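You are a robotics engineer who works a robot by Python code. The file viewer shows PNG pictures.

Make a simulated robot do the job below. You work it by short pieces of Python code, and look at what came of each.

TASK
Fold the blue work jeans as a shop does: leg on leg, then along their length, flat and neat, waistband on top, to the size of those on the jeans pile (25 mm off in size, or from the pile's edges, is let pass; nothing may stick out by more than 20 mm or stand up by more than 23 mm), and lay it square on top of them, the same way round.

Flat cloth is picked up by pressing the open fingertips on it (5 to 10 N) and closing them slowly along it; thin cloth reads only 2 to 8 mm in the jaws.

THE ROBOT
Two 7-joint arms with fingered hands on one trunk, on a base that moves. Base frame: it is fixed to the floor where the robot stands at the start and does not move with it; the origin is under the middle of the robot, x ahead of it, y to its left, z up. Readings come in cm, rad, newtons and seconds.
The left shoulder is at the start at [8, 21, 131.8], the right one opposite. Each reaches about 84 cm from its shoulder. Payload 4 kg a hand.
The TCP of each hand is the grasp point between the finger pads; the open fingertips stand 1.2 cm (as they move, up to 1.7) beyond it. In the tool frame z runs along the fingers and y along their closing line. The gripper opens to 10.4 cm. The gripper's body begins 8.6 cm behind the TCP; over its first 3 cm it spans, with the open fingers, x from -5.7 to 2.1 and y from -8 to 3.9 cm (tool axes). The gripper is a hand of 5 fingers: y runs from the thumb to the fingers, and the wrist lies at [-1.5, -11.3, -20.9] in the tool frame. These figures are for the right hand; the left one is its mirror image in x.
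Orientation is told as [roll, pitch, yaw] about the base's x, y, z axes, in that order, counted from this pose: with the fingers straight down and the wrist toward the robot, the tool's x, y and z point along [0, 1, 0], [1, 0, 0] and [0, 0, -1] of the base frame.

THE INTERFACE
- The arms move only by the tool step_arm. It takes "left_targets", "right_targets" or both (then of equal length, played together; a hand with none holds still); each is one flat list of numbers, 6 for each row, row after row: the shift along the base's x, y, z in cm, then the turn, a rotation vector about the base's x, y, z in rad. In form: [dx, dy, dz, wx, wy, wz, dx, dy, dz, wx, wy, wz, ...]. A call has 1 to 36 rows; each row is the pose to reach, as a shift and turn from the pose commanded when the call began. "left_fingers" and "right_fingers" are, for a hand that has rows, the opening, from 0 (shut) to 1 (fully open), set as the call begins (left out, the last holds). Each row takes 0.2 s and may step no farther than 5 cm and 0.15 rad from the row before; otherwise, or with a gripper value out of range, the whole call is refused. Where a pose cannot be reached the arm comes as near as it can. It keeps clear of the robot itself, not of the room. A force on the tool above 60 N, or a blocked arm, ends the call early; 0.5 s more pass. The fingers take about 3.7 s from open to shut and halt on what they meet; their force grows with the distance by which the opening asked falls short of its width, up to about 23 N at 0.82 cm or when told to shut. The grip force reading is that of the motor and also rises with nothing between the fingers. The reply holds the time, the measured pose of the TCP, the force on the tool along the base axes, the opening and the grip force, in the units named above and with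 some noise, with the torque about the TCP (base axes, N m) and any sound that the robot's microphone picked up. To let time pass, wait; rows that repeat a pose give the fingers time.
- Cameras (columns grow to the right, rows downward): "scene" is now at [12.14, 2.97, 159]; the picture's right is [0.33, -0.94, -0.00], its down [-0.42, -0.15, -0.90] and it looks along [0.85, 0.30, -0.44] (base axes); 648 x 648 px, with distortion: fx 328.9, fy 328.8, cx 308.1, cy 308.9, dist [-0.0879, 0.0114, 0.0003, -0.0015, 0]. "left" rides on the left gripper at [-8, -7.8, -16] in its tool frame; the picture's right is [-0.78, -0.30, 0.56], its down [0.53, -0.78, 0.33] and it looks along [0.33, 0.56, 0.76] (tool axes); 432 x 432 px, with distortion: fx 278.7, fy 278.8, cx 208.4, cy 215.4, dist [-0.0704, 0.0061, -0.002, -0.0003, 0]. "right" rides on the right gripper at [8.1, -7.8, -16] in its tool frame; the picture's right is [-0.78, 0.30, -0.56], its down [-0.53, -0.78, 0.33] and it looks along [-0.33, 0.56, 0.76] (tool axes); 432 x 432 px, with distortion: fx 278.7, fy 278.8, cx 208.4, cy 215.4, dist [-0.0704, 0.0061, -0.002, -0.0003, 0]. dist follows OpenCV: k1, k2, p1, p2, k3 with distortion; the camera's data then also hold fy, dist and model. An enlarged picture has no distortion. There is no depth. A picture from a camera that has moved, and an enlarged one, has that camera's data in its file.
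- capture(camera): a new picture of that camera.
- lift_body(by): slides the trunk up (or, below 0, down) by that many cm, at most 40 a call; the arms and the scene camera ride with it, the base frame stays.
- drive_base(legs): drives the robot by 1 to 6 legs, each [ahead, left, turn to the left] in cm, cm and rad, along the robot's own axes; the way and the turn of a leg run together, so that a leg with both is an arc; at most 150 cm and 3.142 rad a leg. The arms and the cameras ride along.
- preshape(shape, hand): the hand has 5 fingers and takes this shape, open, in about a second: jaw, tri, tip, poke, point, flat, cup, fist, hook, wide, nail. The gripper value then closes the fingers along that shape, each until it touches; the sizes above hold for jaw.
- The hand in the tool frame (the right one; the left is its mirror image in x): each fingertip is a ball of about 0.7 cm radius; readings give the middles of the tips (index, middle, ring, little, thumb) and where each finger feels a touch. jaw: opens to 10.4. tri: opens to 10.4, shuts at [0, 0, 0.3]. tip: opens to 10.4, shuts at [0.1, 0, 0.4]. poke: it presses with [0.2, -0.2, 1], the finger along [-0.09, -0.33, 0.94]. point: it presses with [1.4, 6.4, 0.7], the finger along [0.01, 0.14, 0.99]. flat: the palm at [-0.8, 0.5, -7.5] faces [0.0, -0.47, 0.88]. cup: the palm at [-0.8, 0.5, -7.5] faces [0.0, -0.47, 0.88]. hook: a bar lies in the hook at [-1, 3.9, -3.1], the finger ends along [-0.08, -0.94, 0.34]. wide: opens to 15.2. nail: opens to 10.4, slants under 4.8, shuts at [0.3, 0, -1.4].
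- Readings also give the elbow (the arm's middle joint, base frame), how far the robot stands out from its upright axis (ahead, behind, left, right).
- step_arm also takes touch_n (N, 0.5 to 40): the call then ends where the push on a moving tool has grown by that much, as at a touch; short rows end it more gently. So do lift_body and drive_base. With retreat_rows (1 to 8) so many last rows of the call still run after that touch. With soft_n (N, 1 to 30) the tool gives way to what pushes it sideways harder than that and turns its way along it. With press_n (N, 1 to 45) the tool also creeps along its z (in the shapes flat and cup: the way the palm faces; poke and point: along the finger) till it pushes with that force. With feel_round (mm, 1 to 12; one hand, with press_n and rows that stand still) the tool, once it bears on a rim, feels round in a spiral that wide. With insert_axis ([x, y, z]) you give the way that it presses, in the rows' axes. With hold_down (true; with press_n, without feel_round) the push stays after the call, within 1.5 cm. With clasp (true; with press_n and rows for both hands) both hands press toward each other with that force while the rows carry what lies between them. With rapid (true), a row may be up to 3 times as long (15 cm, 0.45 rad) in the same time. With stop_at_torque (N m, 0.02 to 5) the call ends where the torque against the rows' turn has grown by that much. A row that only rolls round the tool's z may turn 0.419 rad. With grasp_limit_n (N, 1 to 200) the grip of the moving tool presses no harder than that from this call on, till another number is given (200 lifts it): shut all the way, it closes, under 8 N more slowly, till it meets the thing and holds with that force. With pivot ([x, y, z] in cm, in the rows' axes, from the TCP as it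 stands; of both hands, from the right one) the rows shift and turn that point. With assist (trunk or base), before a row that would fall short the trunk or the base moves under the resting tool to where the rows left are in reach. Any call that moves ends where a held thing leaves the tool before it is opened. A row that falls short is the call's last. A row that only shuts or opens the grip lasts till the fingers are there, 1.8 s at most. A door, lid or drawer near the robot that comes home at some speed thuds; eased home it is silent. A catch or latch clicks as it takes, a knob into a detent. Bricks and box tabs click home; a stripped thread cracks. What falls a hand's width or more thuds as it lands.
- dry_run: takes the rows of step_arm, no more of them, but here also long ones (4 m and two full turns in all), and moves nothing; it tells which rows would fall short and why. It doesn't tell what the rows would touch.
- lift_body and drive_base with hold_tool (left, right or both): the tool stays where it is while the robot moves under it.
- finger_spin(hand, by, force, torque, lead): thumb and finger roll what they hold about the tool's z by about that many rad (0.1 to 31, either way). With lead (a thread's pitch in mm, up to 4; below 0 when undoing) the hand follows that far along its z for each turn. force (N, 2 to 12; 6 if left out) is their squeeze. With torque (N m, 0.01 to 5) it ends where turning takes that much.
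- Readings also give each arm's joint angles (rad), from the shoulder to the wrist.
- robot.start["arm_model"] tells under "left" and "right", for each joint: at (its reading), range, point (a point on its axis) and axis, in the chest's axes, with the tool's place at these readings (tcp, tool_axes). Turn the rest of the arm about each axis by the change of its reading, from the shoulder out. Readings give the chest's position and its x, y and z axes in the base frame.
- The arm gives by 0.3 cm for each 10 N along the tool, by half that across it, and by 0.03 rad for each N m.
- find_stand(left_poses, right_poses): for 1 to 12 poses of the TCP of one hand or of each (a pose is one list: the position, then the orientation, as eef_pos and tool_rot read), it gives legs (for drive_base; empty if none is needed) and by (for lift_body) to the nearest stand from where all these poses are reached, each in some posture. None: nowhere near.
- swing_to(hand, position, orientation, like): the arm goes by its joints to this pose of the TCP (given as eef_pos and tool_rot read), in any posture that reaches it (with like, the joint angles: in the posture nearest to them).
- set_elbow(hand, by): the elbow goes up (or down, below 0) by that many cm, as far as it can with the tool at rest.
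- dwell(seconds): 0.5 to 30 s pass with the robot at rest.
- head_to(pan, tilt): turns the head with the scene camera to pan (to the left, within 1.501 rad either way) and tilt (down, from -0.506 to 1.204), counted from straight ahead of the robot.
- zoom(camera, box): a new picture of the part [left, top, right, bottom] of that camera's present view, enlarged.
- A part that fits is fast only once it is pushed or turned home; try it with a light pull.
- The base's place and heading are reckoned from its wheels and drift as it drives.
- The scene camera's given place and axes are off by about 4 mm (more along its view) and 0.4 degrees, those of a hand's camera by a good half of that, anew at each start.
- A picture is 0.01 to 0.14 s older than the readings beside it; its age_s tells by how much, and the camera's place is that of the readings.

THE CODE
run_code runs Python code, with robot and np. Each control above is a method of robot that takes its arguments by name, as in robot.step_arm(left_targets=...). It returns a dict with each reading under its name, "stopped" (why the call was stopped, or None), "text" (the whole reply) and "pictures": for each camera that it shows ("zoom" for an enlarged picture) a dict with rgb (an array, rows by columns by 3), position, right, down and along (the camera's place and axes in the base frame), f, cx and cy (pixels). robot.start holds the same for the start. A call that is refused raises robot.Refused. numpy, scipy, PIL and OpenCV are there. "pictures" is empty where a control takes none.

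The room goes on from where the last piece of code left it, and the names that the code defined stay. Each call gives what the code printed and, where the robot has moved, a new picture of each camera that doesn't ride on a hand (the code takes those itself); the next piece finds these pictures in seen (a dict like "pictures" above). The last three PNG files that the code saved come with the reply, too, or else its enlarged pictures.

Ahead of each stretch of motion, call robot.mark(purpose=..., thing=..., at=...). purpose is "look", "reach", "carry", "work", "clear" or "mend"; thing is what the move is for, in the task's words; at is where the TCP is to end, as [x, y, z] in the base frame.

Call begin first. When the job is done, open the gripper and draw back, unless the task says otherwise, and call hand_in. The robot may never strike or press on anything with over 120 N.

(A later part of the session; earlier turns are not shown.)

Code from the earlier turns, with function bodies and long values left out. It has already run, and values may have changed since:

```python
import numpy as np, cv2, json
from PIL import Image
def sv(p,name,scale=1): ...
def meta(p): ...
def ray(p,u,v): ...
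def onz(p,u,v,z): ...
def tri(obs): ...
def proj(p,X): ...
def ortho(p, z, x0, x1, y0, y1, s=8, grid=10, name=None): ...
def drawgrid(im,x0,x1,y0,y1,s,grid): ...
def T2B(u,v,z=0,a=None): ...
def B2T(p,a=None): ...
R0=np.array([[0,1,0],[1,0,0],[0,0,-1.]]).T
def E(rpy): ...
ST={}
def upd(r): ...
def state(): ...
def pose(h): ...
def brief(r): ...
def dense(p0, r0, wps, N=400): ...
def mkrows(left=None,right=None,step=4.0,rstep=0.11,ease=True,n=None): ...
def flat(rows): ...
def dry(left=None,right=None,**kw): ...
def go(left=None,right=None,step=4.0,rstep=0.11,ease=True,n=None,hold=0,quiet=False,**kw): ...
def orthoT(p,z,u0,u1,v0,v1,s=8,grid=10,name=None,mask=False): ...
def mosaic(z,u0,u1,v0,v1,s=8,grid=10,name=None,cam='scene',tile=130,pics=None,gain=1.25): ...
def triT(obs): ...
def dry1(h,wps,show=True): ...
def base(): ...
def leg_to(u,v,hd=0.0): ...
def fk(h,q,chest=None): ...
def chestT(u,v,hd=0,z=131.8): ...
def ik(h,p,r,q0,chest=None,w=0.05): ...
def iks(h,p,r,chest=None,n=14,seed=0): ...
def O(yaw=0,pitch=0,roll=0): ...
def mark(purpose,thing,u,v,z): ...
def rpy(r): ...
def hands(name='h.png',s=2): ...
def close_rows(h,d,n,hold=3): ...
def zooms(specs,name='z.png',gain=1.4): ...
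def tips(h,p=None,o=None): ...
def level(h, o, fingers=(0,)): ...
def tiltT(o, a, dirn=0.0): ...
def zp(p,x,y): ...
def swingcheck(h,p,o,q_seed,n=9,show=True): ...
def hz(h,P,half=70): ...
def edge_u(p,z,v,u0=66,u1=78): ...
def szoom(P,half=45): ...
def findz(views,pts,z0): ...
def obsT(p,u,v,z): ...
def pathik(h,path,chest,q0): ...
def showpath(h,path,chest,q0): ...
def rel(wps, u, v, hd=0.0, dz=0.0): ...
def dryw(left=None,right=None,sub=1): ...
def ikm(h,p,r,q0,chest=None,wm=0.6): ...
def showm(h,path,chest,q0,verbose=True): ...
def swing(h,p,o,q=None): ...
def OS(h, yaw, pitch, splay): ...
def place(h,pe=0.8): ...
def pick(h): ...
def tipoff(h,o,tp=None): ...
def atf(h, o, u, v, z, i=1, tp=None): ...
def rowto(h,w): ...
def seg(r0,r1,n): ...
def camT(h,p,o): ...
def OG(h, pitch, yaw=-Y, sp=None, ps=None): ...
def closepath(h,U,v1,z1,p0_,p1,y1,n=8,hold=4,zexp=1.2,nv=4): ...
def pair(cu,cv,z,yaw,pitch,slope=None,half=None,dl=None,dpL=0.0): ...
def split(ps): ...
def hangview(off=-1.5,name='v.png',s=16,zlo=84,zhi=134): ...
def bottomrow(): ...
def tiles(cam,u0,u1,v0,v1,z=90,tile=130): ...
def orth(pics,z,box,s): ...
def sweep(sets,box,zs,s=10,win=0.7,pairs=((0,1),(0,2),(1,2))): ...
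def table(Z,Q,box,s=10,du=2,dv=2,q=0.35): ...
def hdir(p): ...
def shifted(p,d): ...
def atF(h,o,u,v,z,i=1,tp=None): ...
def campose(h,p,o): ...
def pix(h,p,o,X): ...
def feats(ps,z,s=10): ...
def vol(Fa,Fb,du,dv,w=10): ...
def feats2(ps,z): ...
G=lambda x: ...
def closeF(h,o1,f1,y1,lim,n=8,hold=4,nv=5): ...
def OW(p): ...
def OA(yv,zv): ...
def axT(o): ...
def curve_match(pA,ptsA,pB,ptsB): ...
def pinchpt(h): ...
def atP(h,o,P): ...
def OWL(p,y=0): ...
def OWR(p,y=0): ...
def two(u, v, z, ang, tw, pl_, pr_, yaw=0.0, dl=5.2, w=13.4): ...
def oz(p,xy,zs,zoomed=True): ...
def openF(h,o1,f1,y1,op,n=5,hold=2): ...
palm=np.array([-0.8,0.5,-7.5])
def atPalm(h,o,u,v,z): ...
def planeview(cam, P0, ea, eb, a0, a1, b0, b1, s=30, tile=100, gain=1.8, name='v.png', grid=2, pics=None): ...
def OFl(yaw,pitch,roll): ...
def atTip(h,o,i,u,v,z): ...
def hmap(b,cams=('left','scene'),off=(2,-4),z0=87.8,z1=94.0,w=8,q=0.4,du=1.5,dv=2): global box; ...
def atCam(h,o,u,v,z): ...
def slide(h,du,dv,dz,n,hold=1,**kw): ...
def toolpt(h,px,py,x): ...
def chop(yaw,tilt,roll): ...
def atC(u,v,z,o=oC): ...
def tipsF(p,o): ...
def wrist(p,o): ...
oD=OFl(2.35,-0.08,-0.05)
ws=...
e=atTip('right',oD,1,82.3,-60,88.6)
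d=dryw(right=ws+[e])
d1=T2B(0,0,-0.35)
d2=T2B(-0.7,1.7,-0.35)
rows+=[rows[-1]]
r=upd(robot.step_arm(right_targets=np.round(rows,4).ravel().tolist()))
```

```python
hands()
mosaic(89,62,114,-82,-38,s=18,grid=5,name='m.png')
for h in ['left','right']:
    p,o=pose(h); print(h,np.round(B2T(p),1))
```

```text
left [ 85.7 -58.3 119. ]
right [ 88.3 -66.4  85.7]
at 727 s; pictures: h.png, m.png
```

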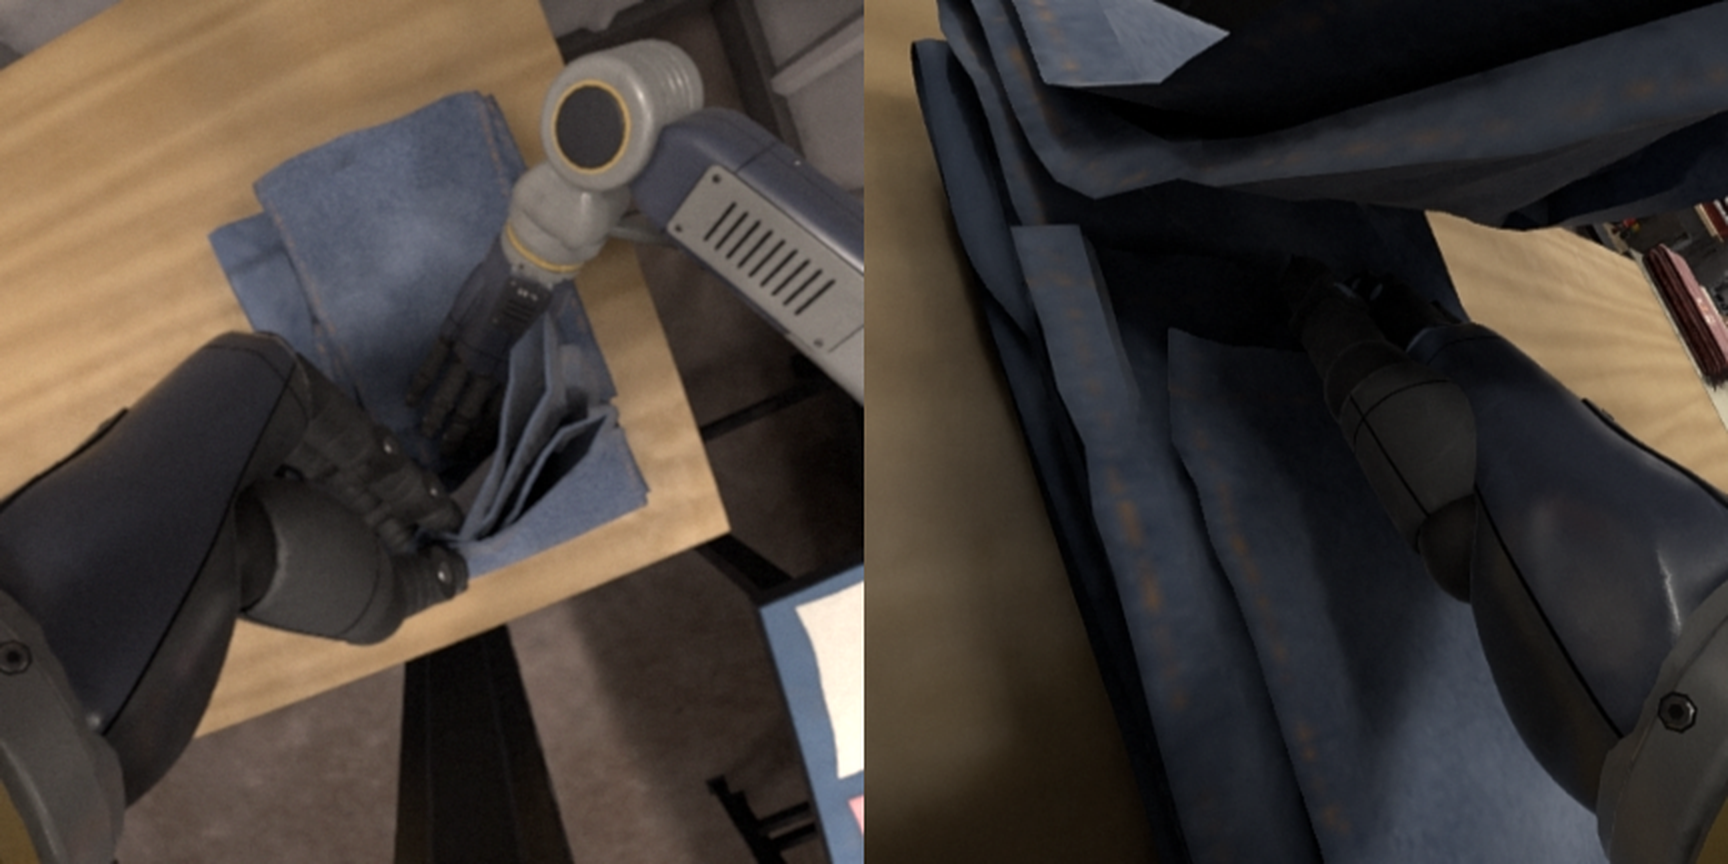

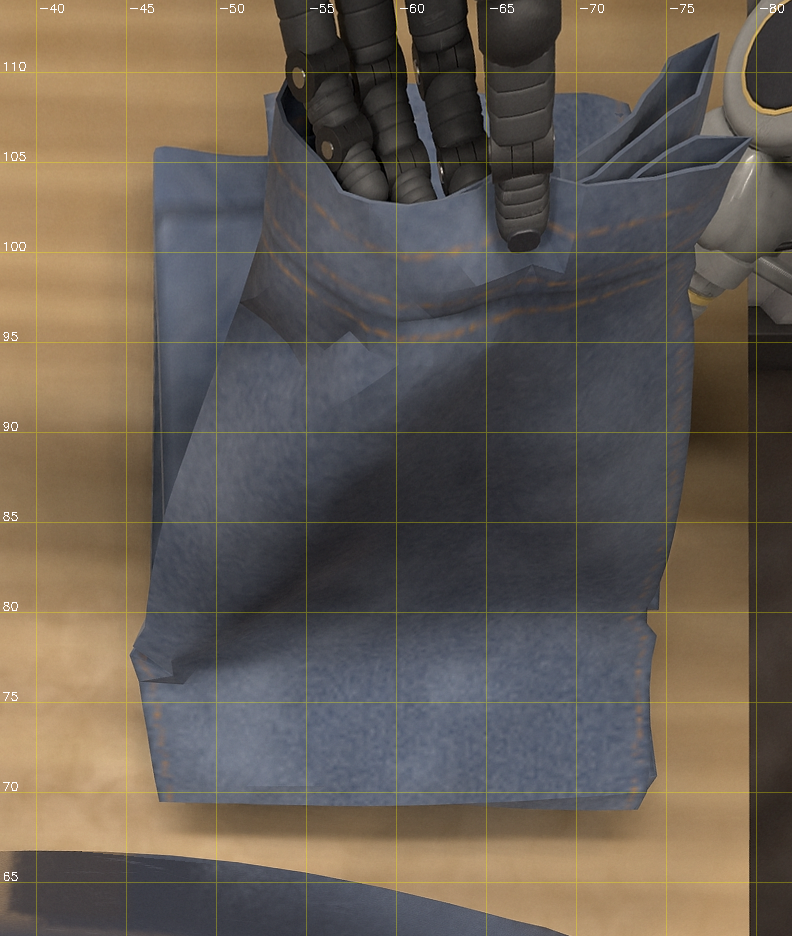

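```python
print(tips('right').round(1), ST['right_ft_force'], ST['right_fingertips'])
for o in [OFl(1.45,-0.42,0),OFl(1.45,-0.36,0),OFl(1.5,-0.38,0.05),OFl(1.55,-0.40,0.0)]:
    w=atTip('right',o,1,99.5,-60,90.8)
    print(tips('right',*w).round(1).tolist())
    print(' palm',B2T(w[0]+o.as_matrix()@R0@palm).round(1),'tcp',B2T(w[0]).round(1),'wrist',B2T(w[0]+o.as_matrix()@R0@np.array([-1.5,-11.3,-20.9])).round(1), dryw(right=[w]))
pics=mosaic(89.5,78,114,-80,-42,s=22,grid=2,name='m.png',cam='left',tile=110,gain=1.6)
```

```text
[[ 80.6 -60.9  89.1]
 [ 81.4 -58.6  88.8]
 [ 83.7 -57.6  89.2]
 [ 86.9 -57.5  90.3]
 [ 81.6 -65.9  90.7]] [1.3, -2.4, 5.5] [[1.22, 9.65, -2.52], [-0.95, 10.65, -2.02], [-3.26, 9.7, -2.41], [-5.56, 7.59, -3.6], [4.12, 5.7, -4.69]]
[[97.2, -60.8, 90.8], [99.5, -60.0, 90.8], [101.7, -61.3, 90.8], [103.7, -64.0, 91.0], [93.8, -65.0, 91.2]]
 palm [ 98.  -71.4  91.7] tcp [ 97.5 -68.7  84.6] wrist [ 96.7 -87.6  99.1] every row is in reach
[[97.2, -60.8, 90.9], [99.5, -60.0, 90.8], [101.7, -61.3, 90.8], [103.7, -64.0, 91.2], [93.8, -64.9, 91.6]]
 palm [ 98.  -71.3  92.4] tcp [ 97.4 -69.1  85.2] wrist [ 96.8 -87.1 100.7] every row is in reach
[[97.3, -60.9, 91.0], [99.5, -60.0, 90.8], [101.7, -61.2, 90.7], [103.8, -63.8, 90.9], [94.1, -65.2, 91.7]]
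 palm [ 98.5 -71.4  92.1] tcp [ 97.6 -69.   85. ] wrist [ 98.4 -87.4 100.2] every row is in reach
[[97.3, -61.1, 90.9], [99.5, -60.0, 90.8], [101.8, -61.1, 90.8], [104.0, -63.5, 91.1], [94.3, -65.5, 91.3]]
 palm [ 99.1 -71.5  91.9] tcp [ 98.4 -69.   84.8] wrist [ 99.5 -87.6  99.6] every row is in reach
at 727 s; pictures: scene, m.png
```

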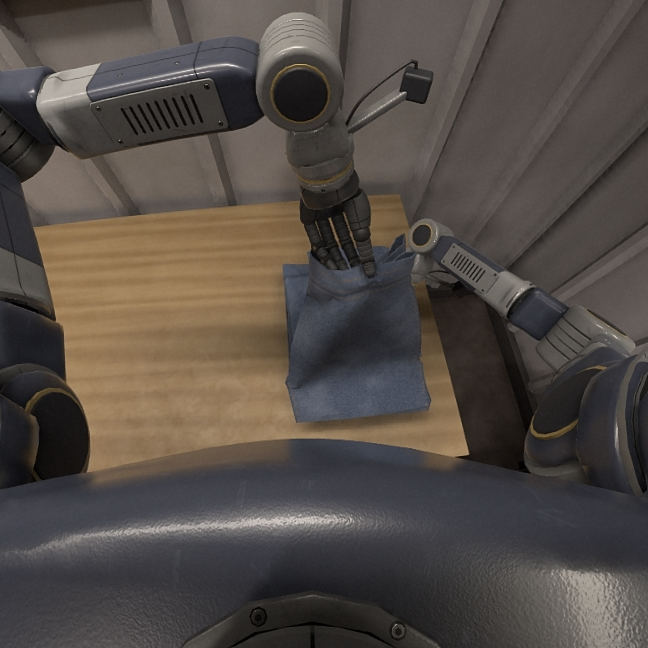

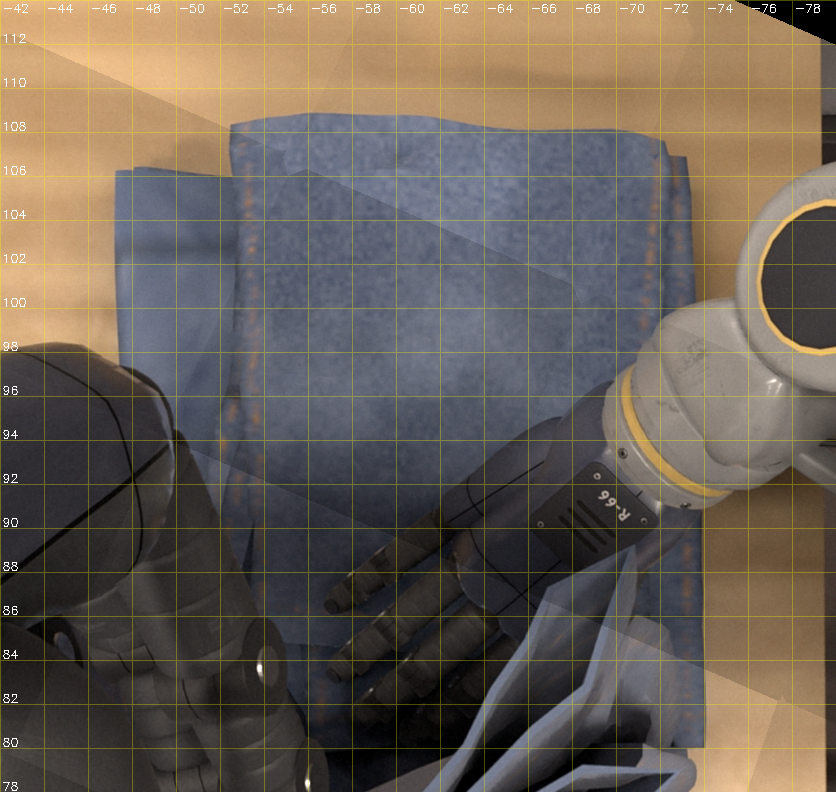

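```python
oS=OFl(1.55,-0.37,0.0)
W=[atTip('right',oD,1,81.9,-58.8,91.6),atTip('right',OFl(2.2,-0.12,0.03),1,87.5,-60.5,93.6),atTip('right',OFl(1.8,-0.26,0.03),1,96.5,-60.5,94.2),atTip('right',oS,1,100.8,-59.3,92.6)]
d=dryw(right=W);print(d)
for w in W: print(tips('right',*w).round(1).tolist())
if 'every row' in d:
    mark('reach','blue work jeans (shin, behind the knee fold)',*B2T(atTip('right',oS,1,100.8,-59.3,90.1)[0]))
    r=go(right=W,step=3.0,rstep=0.1,hold=2)
    print(tips('right').round(1))
    pics=mosaic(89.5,78,114,-80,-42,s=22,grid=2,name='m.png',cam='left',tile=110,gain=1.6)
```

```text
every row is in reach
[[81.1, -61.1, 91.9], [81.9, -58.8, 91.6], [84.2, -57.8, 92.0], [87.3, -57.8, 93.1], [82.0, -66.1, 93.6]]
[[86.4, -62.6, 94.0], [87.5, -60.5, 93.6], [90.0, -60.0, 93.8], [93.2, -60.4, 94.7], [86.5, -67.7, 95.8]]
[[94.6, -62.0, 94.5], [96.5, -60.5, 94.2], [99.0, -61.0, 94.3], [101.8, -62.8, 94.8], [92.8, -66.9, 95.7]]
[[98.6, -60.4, 92.7], [100.8, -59.3, 92.6], [103.1, -60.4, 92.6], [105.3, -62.8, 93.0], [95.6, -64.8, 93.3]]
t 730.0 stopped: None
  left T [ 85.68 -58.24 119.06] rot [-0.307, 0.757, -0.087] F [2.4, -0.6, -3.6] open 0.0 grip 10.5 elb [ 94. -20. 138.]
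  right T [ 99.66 -68.36  86.6 ] rot [0.002, -0.344, 1.433] F [-1.2, 0.2, -0.2] open 9.61 grip 0.2 elb [ 72. -86. 113.]
  | right joints allow a turn about the tool's z of: [4.712, -1.222]
[[ 98.6 -60.1  92. ]
 [101.  -59.1  92.1]
 [103.2 -60.1  92.1]
 [105.4 -62.6  92.5]
 [ 95.7 -64.5  92.9]]
at 730 s; pictures: scene, m.png
```

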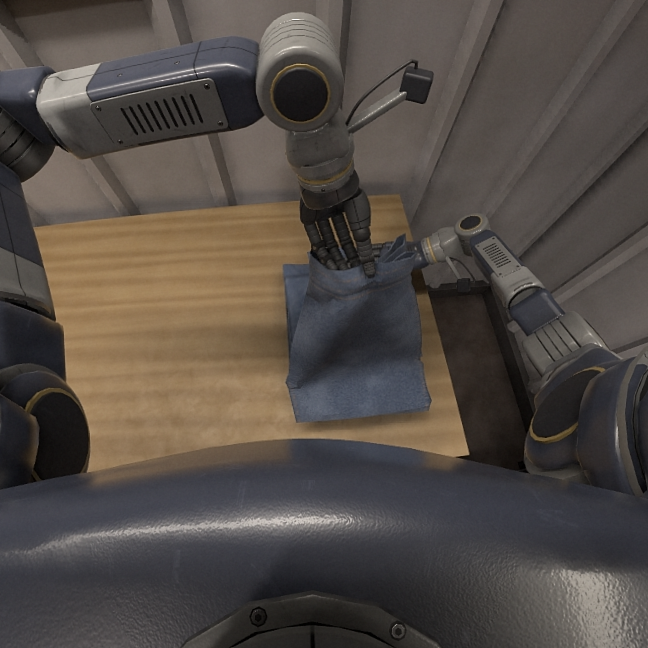

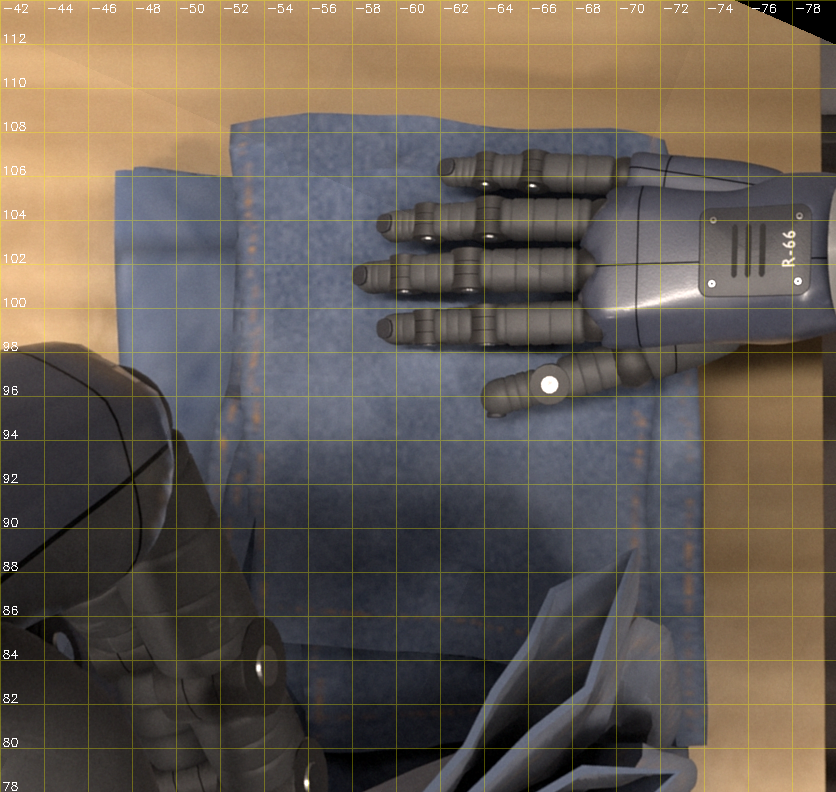

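```python
mark('work','blue work jeans (draw the knee fold in to the pile edge)',97,-68.4,84.5)
r=slide('right',0,0,-2.7,6,hold=1,touch_n=6)
r=upd(robot.dwell(seconds=0.5));print(r['right_ft_force']);print([l for l in r['text'].split('\n') if 'touch' in l])
```

```text
t 731.9 stopped: None
  left T [ 85.67 -58.24 119.06] rot [-0.307, 0.757, -0.087] F [2.5, -0.7, -3.6] open 0.0 grip 10.9 elb [ 94. -20. 138.]
  right T [ 99.64 -68.34  83.95] rot [0.004, -0.351, 1.433] F [-0.8, -0.3, 1.9] open 0.0 grip 0.0 elb [ 73. -85. 113.]
  | right joints allow a turn about the tool's z of: [4.712, -0.698]
[[ 98.63 -60.14  89.59]
 [100.86 -59.06  89.51]
 [103.1  -59.99  89.59]
 [105.3  -62.73  89.99]
 [ 95.65 -64.5   90.33]]
[-0.8, -0.6, 1.9]
[]
at 732 s; pictures: scene
```

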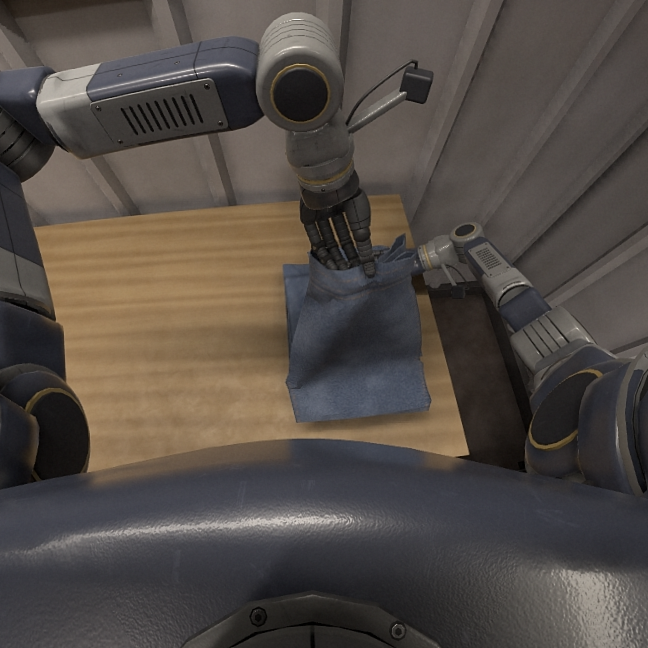

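```python
r=slide('right',0,0,-1.0,4,hold=1,touch_n=5)
print([l for l in r['text'].split('\n') if 'touch' in l])
pics=mosaic(89.5,78,114,-80,-42,s=22,grid=2,name='m.png',cam='left',tile=110,gain=1.6)
```

```text
t 733.8 stopped: stopped in row 4 (right hand): the force on the tool changed by as much as was asked; the commanded pose now lies on the row's line, as far along as the tool got
  left T [ 85.67 -58.23 119.06] rot [-0.307, 0.757, -0.086] F [1.8, -0.3, -3.5] open 0.0 grip 11.1 elb [ 94. -20. 138.]
  right T [ 99.69 -68.31  83.71] rot [-0.002, -0.365, 1.436] F [-1.7, -1.0, 3.6] open 0.0 grip 0.1 elb [ 74. -85. 113.]
  | right joints allow a turn about the tool's z of: [4.712, -0.698]
  | stopped in row 4 (right hand): the force on the tool changed by as much as was asked; the commanded pose now lies on the row's line, as far along as the tool got
[[ 98.64 -60.2   89.37]
 [100.98 -59.12  89.28]
 [103.14 -60.27  89.46]
 [105.39 -62.71  90.41]
 [ 95.65 -64.55  90.12]]
[]
at 734 s; pictures: scene, m.png
```

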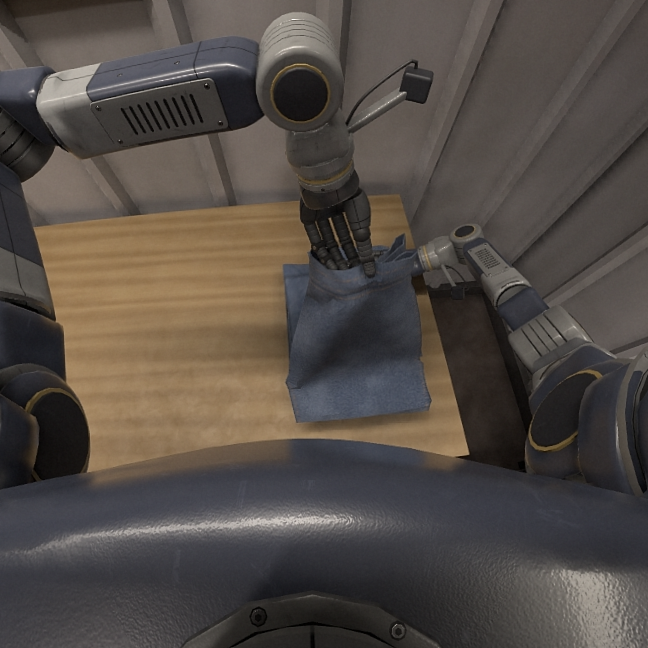

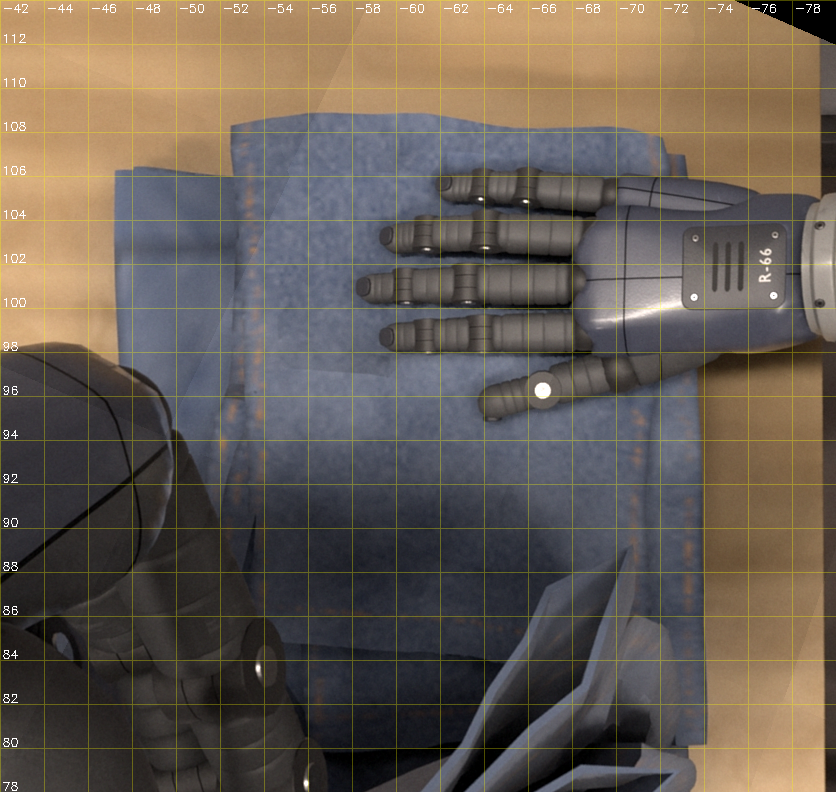

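```python
rows=[np.r_[T2B(du,dv,dz),0,0,0] for du,dv,dz in [(0,0,-0.25),(-0.2,0,-0.5),(-0.55,0.03,-0.55),(-0.9,0.06,-0.55),(-1.25,0.1,-0.55),(-1.6,0.12,-0.55),(-1.6,0.12,-0.55),(-1.6,0.12,-0.55)]]
r=upd(robot.step_arm(right_targets=np.round(rows,4).ravel().tolist()));brief(r);print(tips('right').round(2))
pics=mosaic(89.5,78,114,-80,-42,s=22,grid=2,name='m.png',cam='left',tile=110,gain=1.6)
```

```text
t 736.5 stopped: None
  left T [ 85.68 -58.2  119.07] rot [-0.309, 0.757, -0.087] F [1.8, -0.3, -3.6] open 0.0 grip 11.3 elb [ 94. -20. 138.]
  right T [ 98.29 -68.25  83.45] rot [0.004, -0.363, 1.421] F [1.7, -0.3, 6.2] open 9.61 grip 0.1 elb [ 72. -85. 112.]
  | right joints allow a turn about the tool's z of: [2.618, -1.047]
[[ 97.45 -60.09  89.25]
 [ 99.82 -59.11  89.09]
 [101.85 -60.12  89.23]
 [103.99 -62.7   89.44]
 [ 94.33 -64.44  89.87]]
at 736 s; pictures: scene, m.png
```

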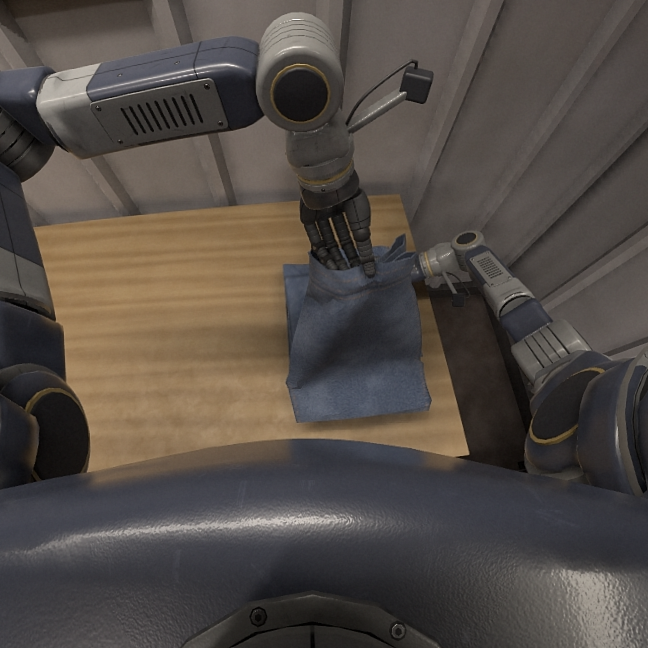

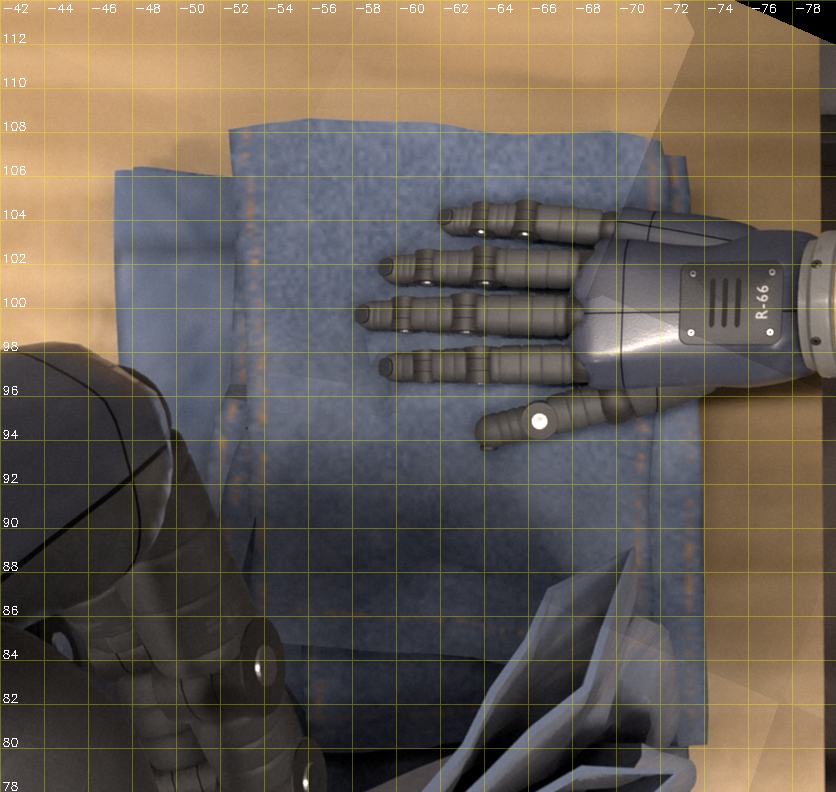

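```python
r=slide('right',-2.0,0.15,-0.1,6,hold=2)
pics=mosaic(89.5,78,114,-80,-42,s=22,grid=2,name='m.png',cam='left',tile=110,gain=1.6)
hands()
```

```text
t 738.6 stopped: None
  left T [ 85.67 -58.24 119.06] rot [-0.307, 0.757, -0.087] F [1.8, -0.4, -3.5] open 0.0 grip 11.2 elb [ 94. -20. 138.]
  right T [ 96.31 -68.11  83.35] rot [0.003, -0.367, 1.417] F [2.6, -1.9, 8.2] open 9.61 grip 0.1 elb [ 69. -86. 111.]
  | right joints allow a turn about the tool's z of: [2.793, -1.222]
[[ 95.26 -59.98  89.18]
 [ 97.8  -58.91  89.03]
 [ 99.96 -59.97  89.06]
 [102.01 -62.72  89.47]
 [ 92.37 -64.3   89.78]]
at 739 s; pictures: scene, m.png, h.png
```

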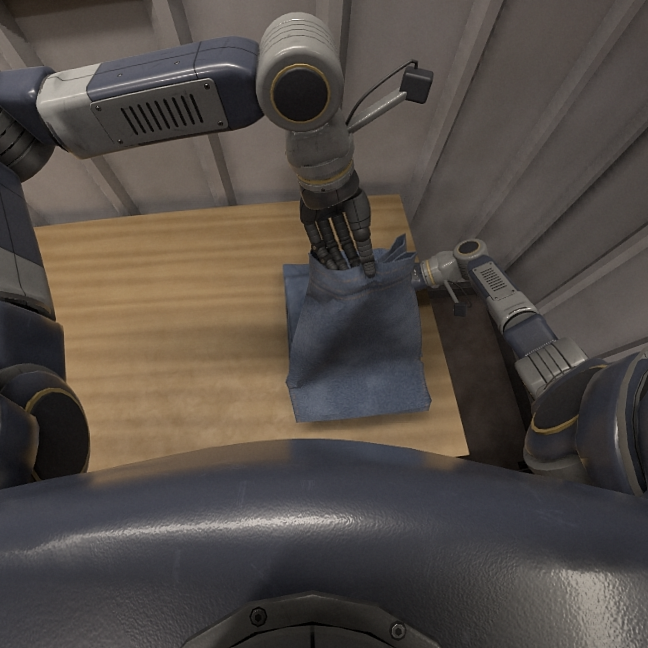

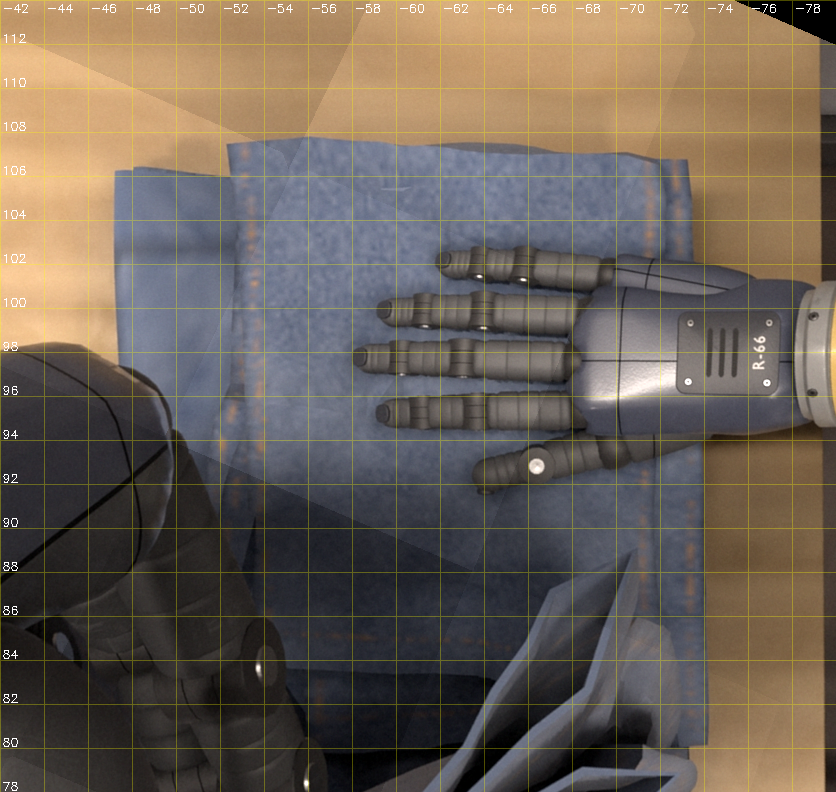

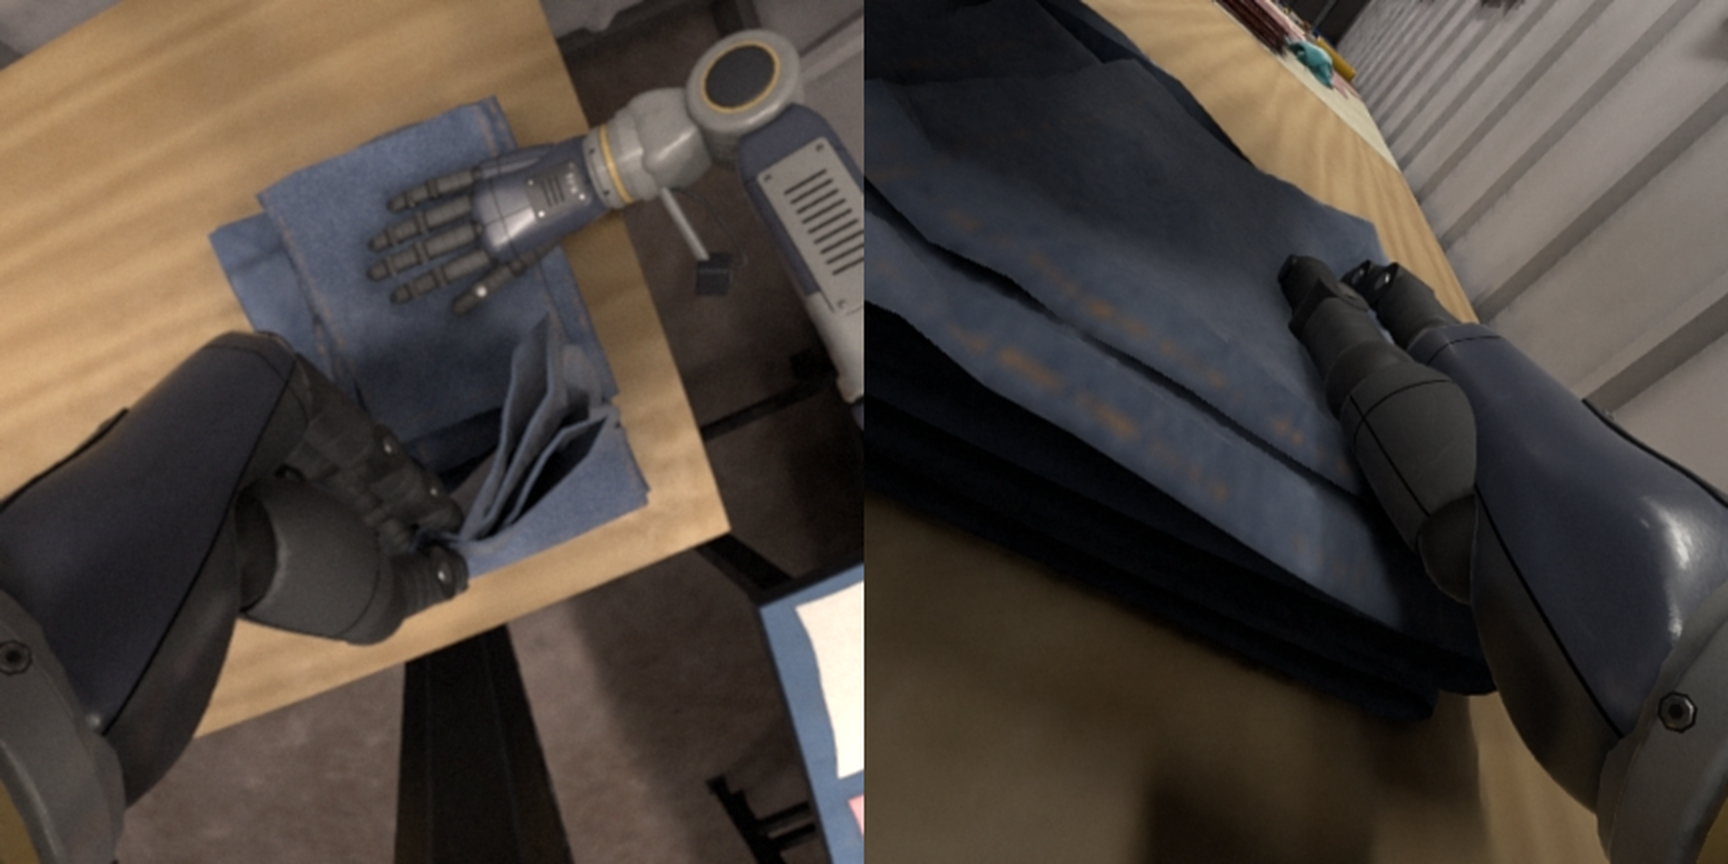

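```python
Z,Cc=hmap((80,94,-75,-52),cams=('left','right'),off=(0,0),z0=87.8,z1=93,du=1.5,dv=2)
p=robot.zoom(camera='right',box=[0,0,260,260])['pictures']['zoom']
im=np.clip(255*(p['rgb']/255*2.6)**0.75,0,255).astype(np.uint8);Image.fromarray(im).resize((900,900),Image.LANCZOS).save('z.png')
```

```text
u\v   -54   -56   -58   -60   -62   -64   -66   -68   -70   -72
   92  89.1  89.5  89.2     .  90.2     .  89.5  89.5  89.6  89.0
   90  88.9  89.5  89.4  89.4  89.4  89.4  89.4  89.5     .  89.1
   89  88.9     .  89.4     .     .  89.5  89.5  89.5     .  89.1
   88  88.9  88.2  89.3  89.4  89.4     .  92.0     .     .  89.1
   86     .  88.2  89.3     .  89.6     .  92.0  91.0     .  91.1
   84     .  89.5  89.9  88.8  90.0     .     .  90.5     .     .
   83     .     .     .     .     .     .     .     .     .     .
   82     .     .     .  87.9     .     .     .     .     .     .
at 739 s; pictures: z.png
```

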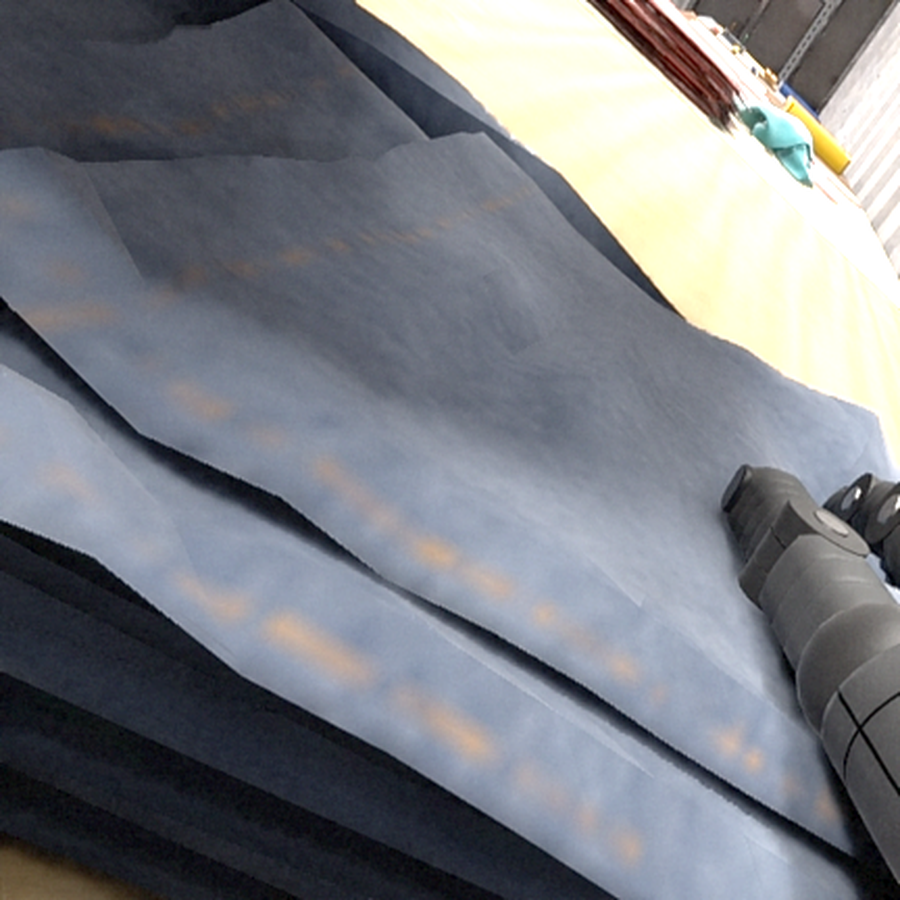

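```python
p,o=pose('right')
W=[(p+T2B(0.1,-0.1,2.5),o),atPalm('right',OFl(1.45,-0.35,0.2),100.0,-73.5,97.0),atPalm('right',OFl(1.35,-0.32,0.45),103,-78,99.5)]
d=dryw(right=W);print(d)
if 'every row' in d:
    mark('clear','blue work jeans',*B2T(W[-1][0]))
    r=go(right=W,step=2.5,rstep=0.1,hold=2)
    pics=mosaic(89.5,78,114,-80,-42,s=22,grid=2,name='m.png',cam='left',tile=110,gain=1.6)
    Z,Cc=hmap((86,109,-75,-51),cams=('left','right'),off=(0,0),z0=87.8,z1=93,du=1.0,dv=2)
```

```text
every row is in reach
t 740.9 stopped: None
  left T [ 85.66 -58.27 119.07] rot [-0.307, 0.757, -0.086] F [1.9, 0.3, -3.2] open 0.0 grip 11.1 elb [ 94. -20. 138.]
  right T [ 99.61 -75.22  92.88] rot [0.463, -0.264, 1.052] F [-0.4, 0.2, -0.2] open 9.61 grip 0.2 elb [ 75. -89. 117.]
  | right joints allow a turn about the tool's z of: [3.665, -0.349]
  u\v   -53   -55   -57   -59   -61   -63   -65   -67   -69   -71   -73
  107     .     .     .     .     .     .     .     .     .     .     .
  106     .     .     .     .     .     .     .     .     .     .     .
  105     .     .     .     .     .     .     .  89.8     .     .     .
  104     .     .     .  89.6     .  89.8     .  89.9  91.3     .     .
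  103  88.9     .  89.5  89.5  89.5  89.5     .  89.8  89.8  89.9     .
  102  88.9     .  89.4  89.4  89.4  89.4  89.5  89.6  89.7  89.9     .
  101  89.1     .  89.4  89.4  89.3  89.4  89.4  89.5  89.7  89.7     .
  100  89.2     .  89.5  89.4  89.4  89.5  89.5  89.5  89.6  89.8  89.7
   99  89.2     .  89.6  89.5  89.6  89.7  89.7  89.6  89.6  89.8  89.7
   98  89.4     .  89.8  89.6  89.7  89.8  89.8  89.6  89.6  89.6  89.6
   97     .     .  90.1  89.9  89.9  89.9  89.8  89.6  89.5  89.4  89.5
   96     .     .  90.3  90.0  89.9  89.7  89.6  89.5  89.4  89.4  89.3
   95     .     .  90.3  89.9  89.9  89.6  89.5  89.4  89.4  89.2  89.2
   94     .  89.7  89.9  89.7  89.3  89.3  89.3  89.3  89.3  89.1  89.1
   93  89.3  89.6  89.3  89.4  89.3  89.2  89.2  89.2  89.3  89.0  89.1
   92  89.2  89.4  89.3  89.3  89.2  89.2  89.2  89.2  89.4  89.0  89.0
   91     .  89.0  89.3  89.3  89.2  89.2  89.2  89.3  89.4  89.0  90.9
   90  88.8  88.9  89.3  89.3  89.2  89.3  89.3  89.3  89.4  89.1  90.9
   89  88.8     .  89.2  89.4  89.3     .  89.4  89.3  89.5     .     .
   88     .  88.9     .  89.4  90.4     .  89.4  89.3     .     .  89.0
at 741 s; pictures: scene, m.png
```

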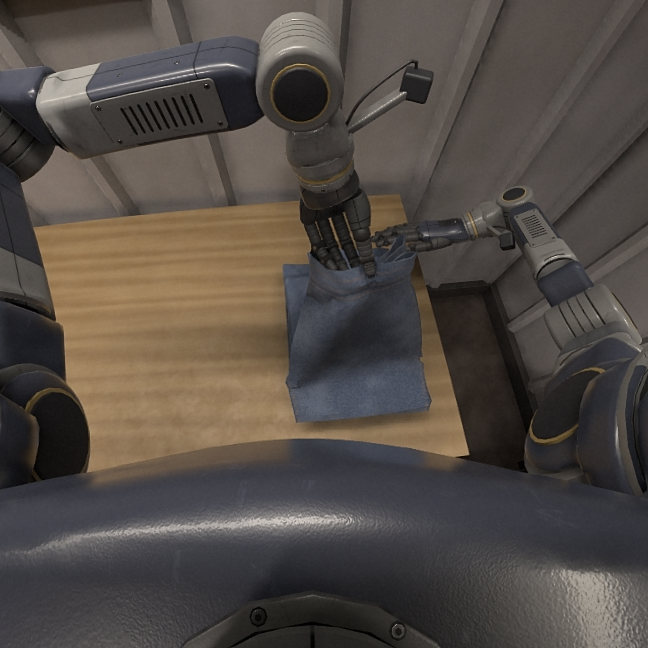

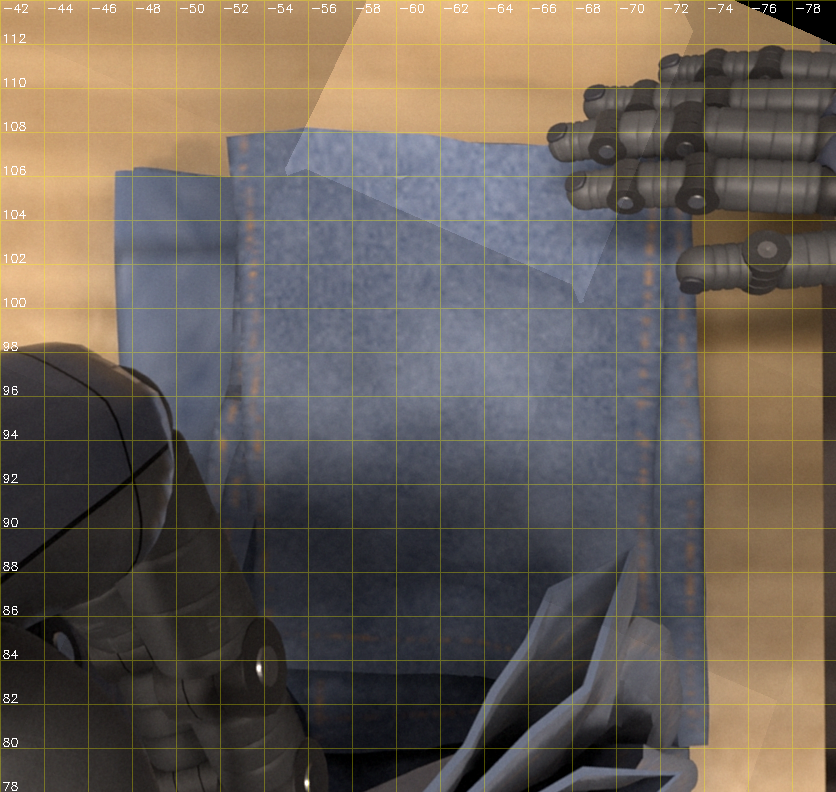

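```python
for w in [atCam('right',OFl(1.15,-0.58,-0.33),84,-92,90.2),atCam('right',OFl(1.15,-0.58,-0.33),84,-100,90.5),atCam('right',OFl(1.2,-0.5,-0.2),86,-101,92),atCam('right',OFl(1.25,-0.45,0.0),88,-102,95)]:
    print(tips('right',*w).round(1).tolist(),dryw(right=[w]))
print(pinchpt('left') if True else '')
path=[(87.5,-58.2,117.3),(90,-58.2,115.2),(94.4,-58.5,110),(97.8,-58.5,105),(100.6,-58.4,101),(102.6,-58.3,97.5)]
pit=[0.76,0.78,0.81,0.84,0.86,0.87]
WL=[atP('left',OWL(p_),P) for p_,P in zip(pit,path)]
print(dryw(left=WL))
for P in path: print(P, np.hypot(P[0]-76,P[2]-89).round(1),np.hypot(P[0]-70,P[2]-89).round(1))
print(np.hypot(85-76,119-89))
```

```text
[[99.9, -75.3, 90.9], [102.2, -75.2, 91.7], [103.8, -76.9, 92.3], [104.6, -80.3, 92.7], [95.5, -78.1, 89.6]] every row is in reach
[[99.9, -83.3, 91.2], [102.2, -83.2, 92.0], [103.8, -84.9, 92.6], [104.6, -88.3, 93.0], [95.5, -86.1, 89.9]] right hand would fall short: row 1 (row 1: joint 4 at its end (1 is at the shoulder); short by 3.1 cm and 0.14 rad; the last pose is in reach with the trunk moved by -15.0 cm; with assist the robot looks for a place from which the rows are in reach)
[[100.8, -83.5, 89.9], [103.2, -83.2, 90.4], [105.0, -84.8, 90.8], [106.0, -88.1, 91.1], [96.5, -86.6, 89.4]] right hand would fall short: row 1 (row 1: joint 4 at its end (1 is at the shoulder); short by 5.9 cm and 0.227 rad; the last pose is in reach with the trunk moved by -20.0 cm; with assist the robot looks for a place from which the rows are in reach)
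[[101.3, -83.7, 90.4], [103.7, -83.3, 90.4], [105.6, -84.9, 90.4], [106.8, -88.1, 90.4], [97.1, -87.0, 90.7]] right hand would fall short: row 1 (row 1: joint 4 at its end (1 is at the shoulder); short by 8.2 cm and 0.209 rad; the last pose is in reach with the trunk moved by -10.0 cm; with assist the robot looks for a place from which the rows are in reach)
[ 84.93492717 -58.28498917 119.11319515]
every row is in reach
(87.5, -58.2, 117.3) 30.5 33.3
(90, -58.2, 115.2) 29.7 33.0
(94.4, -58.5, 110) 27.9 32.2
(97.8, -58.5, 105) 27.0 32.1
(100.6, -58.4, 101) 27.4 32.9
(102.6, -58.3, 97.5) 27.9 33.7
31.32091952673165
at 741 s; pictures: scene
```

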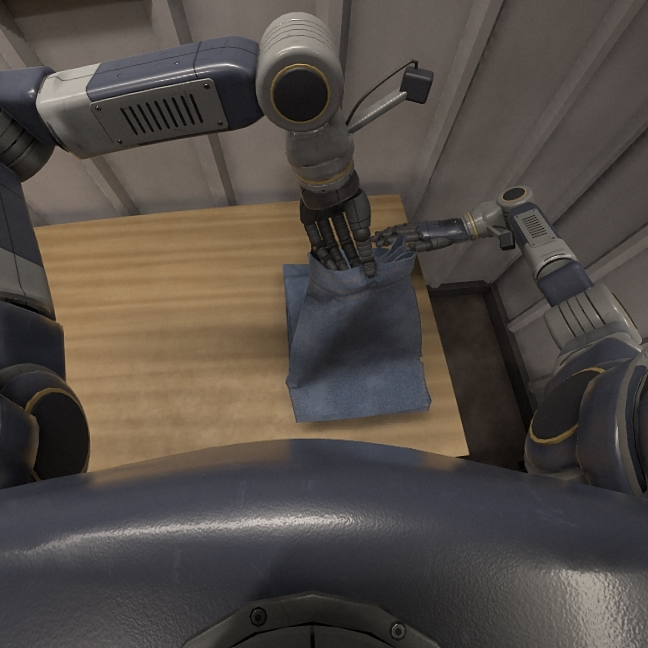

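```python
c=[atCam('right',OFl(1.15,-0.45,-0.1),82,-97,99),atCam('right',OFl(1.1,-0.45,0.0),81,-97,100),atCam('right',OFl(1.2,-0.35,0.1),84,-98,103),atCam('right',OFl(1.1,-0.5,-0.25),80,-96,94),atCam('right',OFl(1.05,-0.55,-0.3),80,-95,92)]
for w in c:
    print(tips('right',*w).round(1).tolist(),dryw(right=[w])[:120])
    o=w[1];print('   look',B2T(o.as_matrix()@R0@np.array([-0.33,0.56,0.76])).round(2),'wrist',B2T(w[0]+o.as_matrix()@R0@np.array([-1.5,-11.3,-20.9])).round(1))
```

```text
[[97.4, -80.3, 95.1], [99.8, -80.1, 95.3], [101.5, -81.8, 95.5], [102.4, -85.2, 95.8], [92.8, -83.1, 95.1]] every row is in reach
   look [ 0.68  0.61 -0.41] wrist [  88.2 -105.5  102.8]
[[96.9, -80.9, 95.4], [99.4, -80.9, 95.4], [100.9, -82.7, 95.4], [101.7, -86.1, 95.4], [92.2, -83.5, 95.7]] every row is in reach
   look [ 0.67  0.59 -0.44] wrist [  87.1 -106.   102.9]
[[97.6, -80.9, 95.6], [100.0, -80.7, 95.3], [101.7, -82.3, 95.1], [102.8, -85.6, 95.2], [93.2, -83.9, 96.6]] every row is in reach
   look [ 0.55  0.62 -0.55] wrist [  91.2 -106.3  105.4]
[[96.6, -80.1, 92.3], [99.0, -80.0, 92.9], [100.5, -81.8, 93.4], [101.2, -85.2, 93.8], [92.0, -82.7, 91.6]] every row is in reach
   look [ 0.76  0.57 -0.3 ] wrist [  85.1 -104.7   98.9]
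[[97.5, -79.9, 91.8], [99.8, -80.0, 92.5], [101.2, -81.9, 93.1], [101.7, -85.3, 93.5], [92.8, -82.3, 90.7]] every row is in reach
   look [ 0.81  0.54 -0.24] wrist [  84.3 -104.1   97. ]
at 741 s; pictures: scene
```

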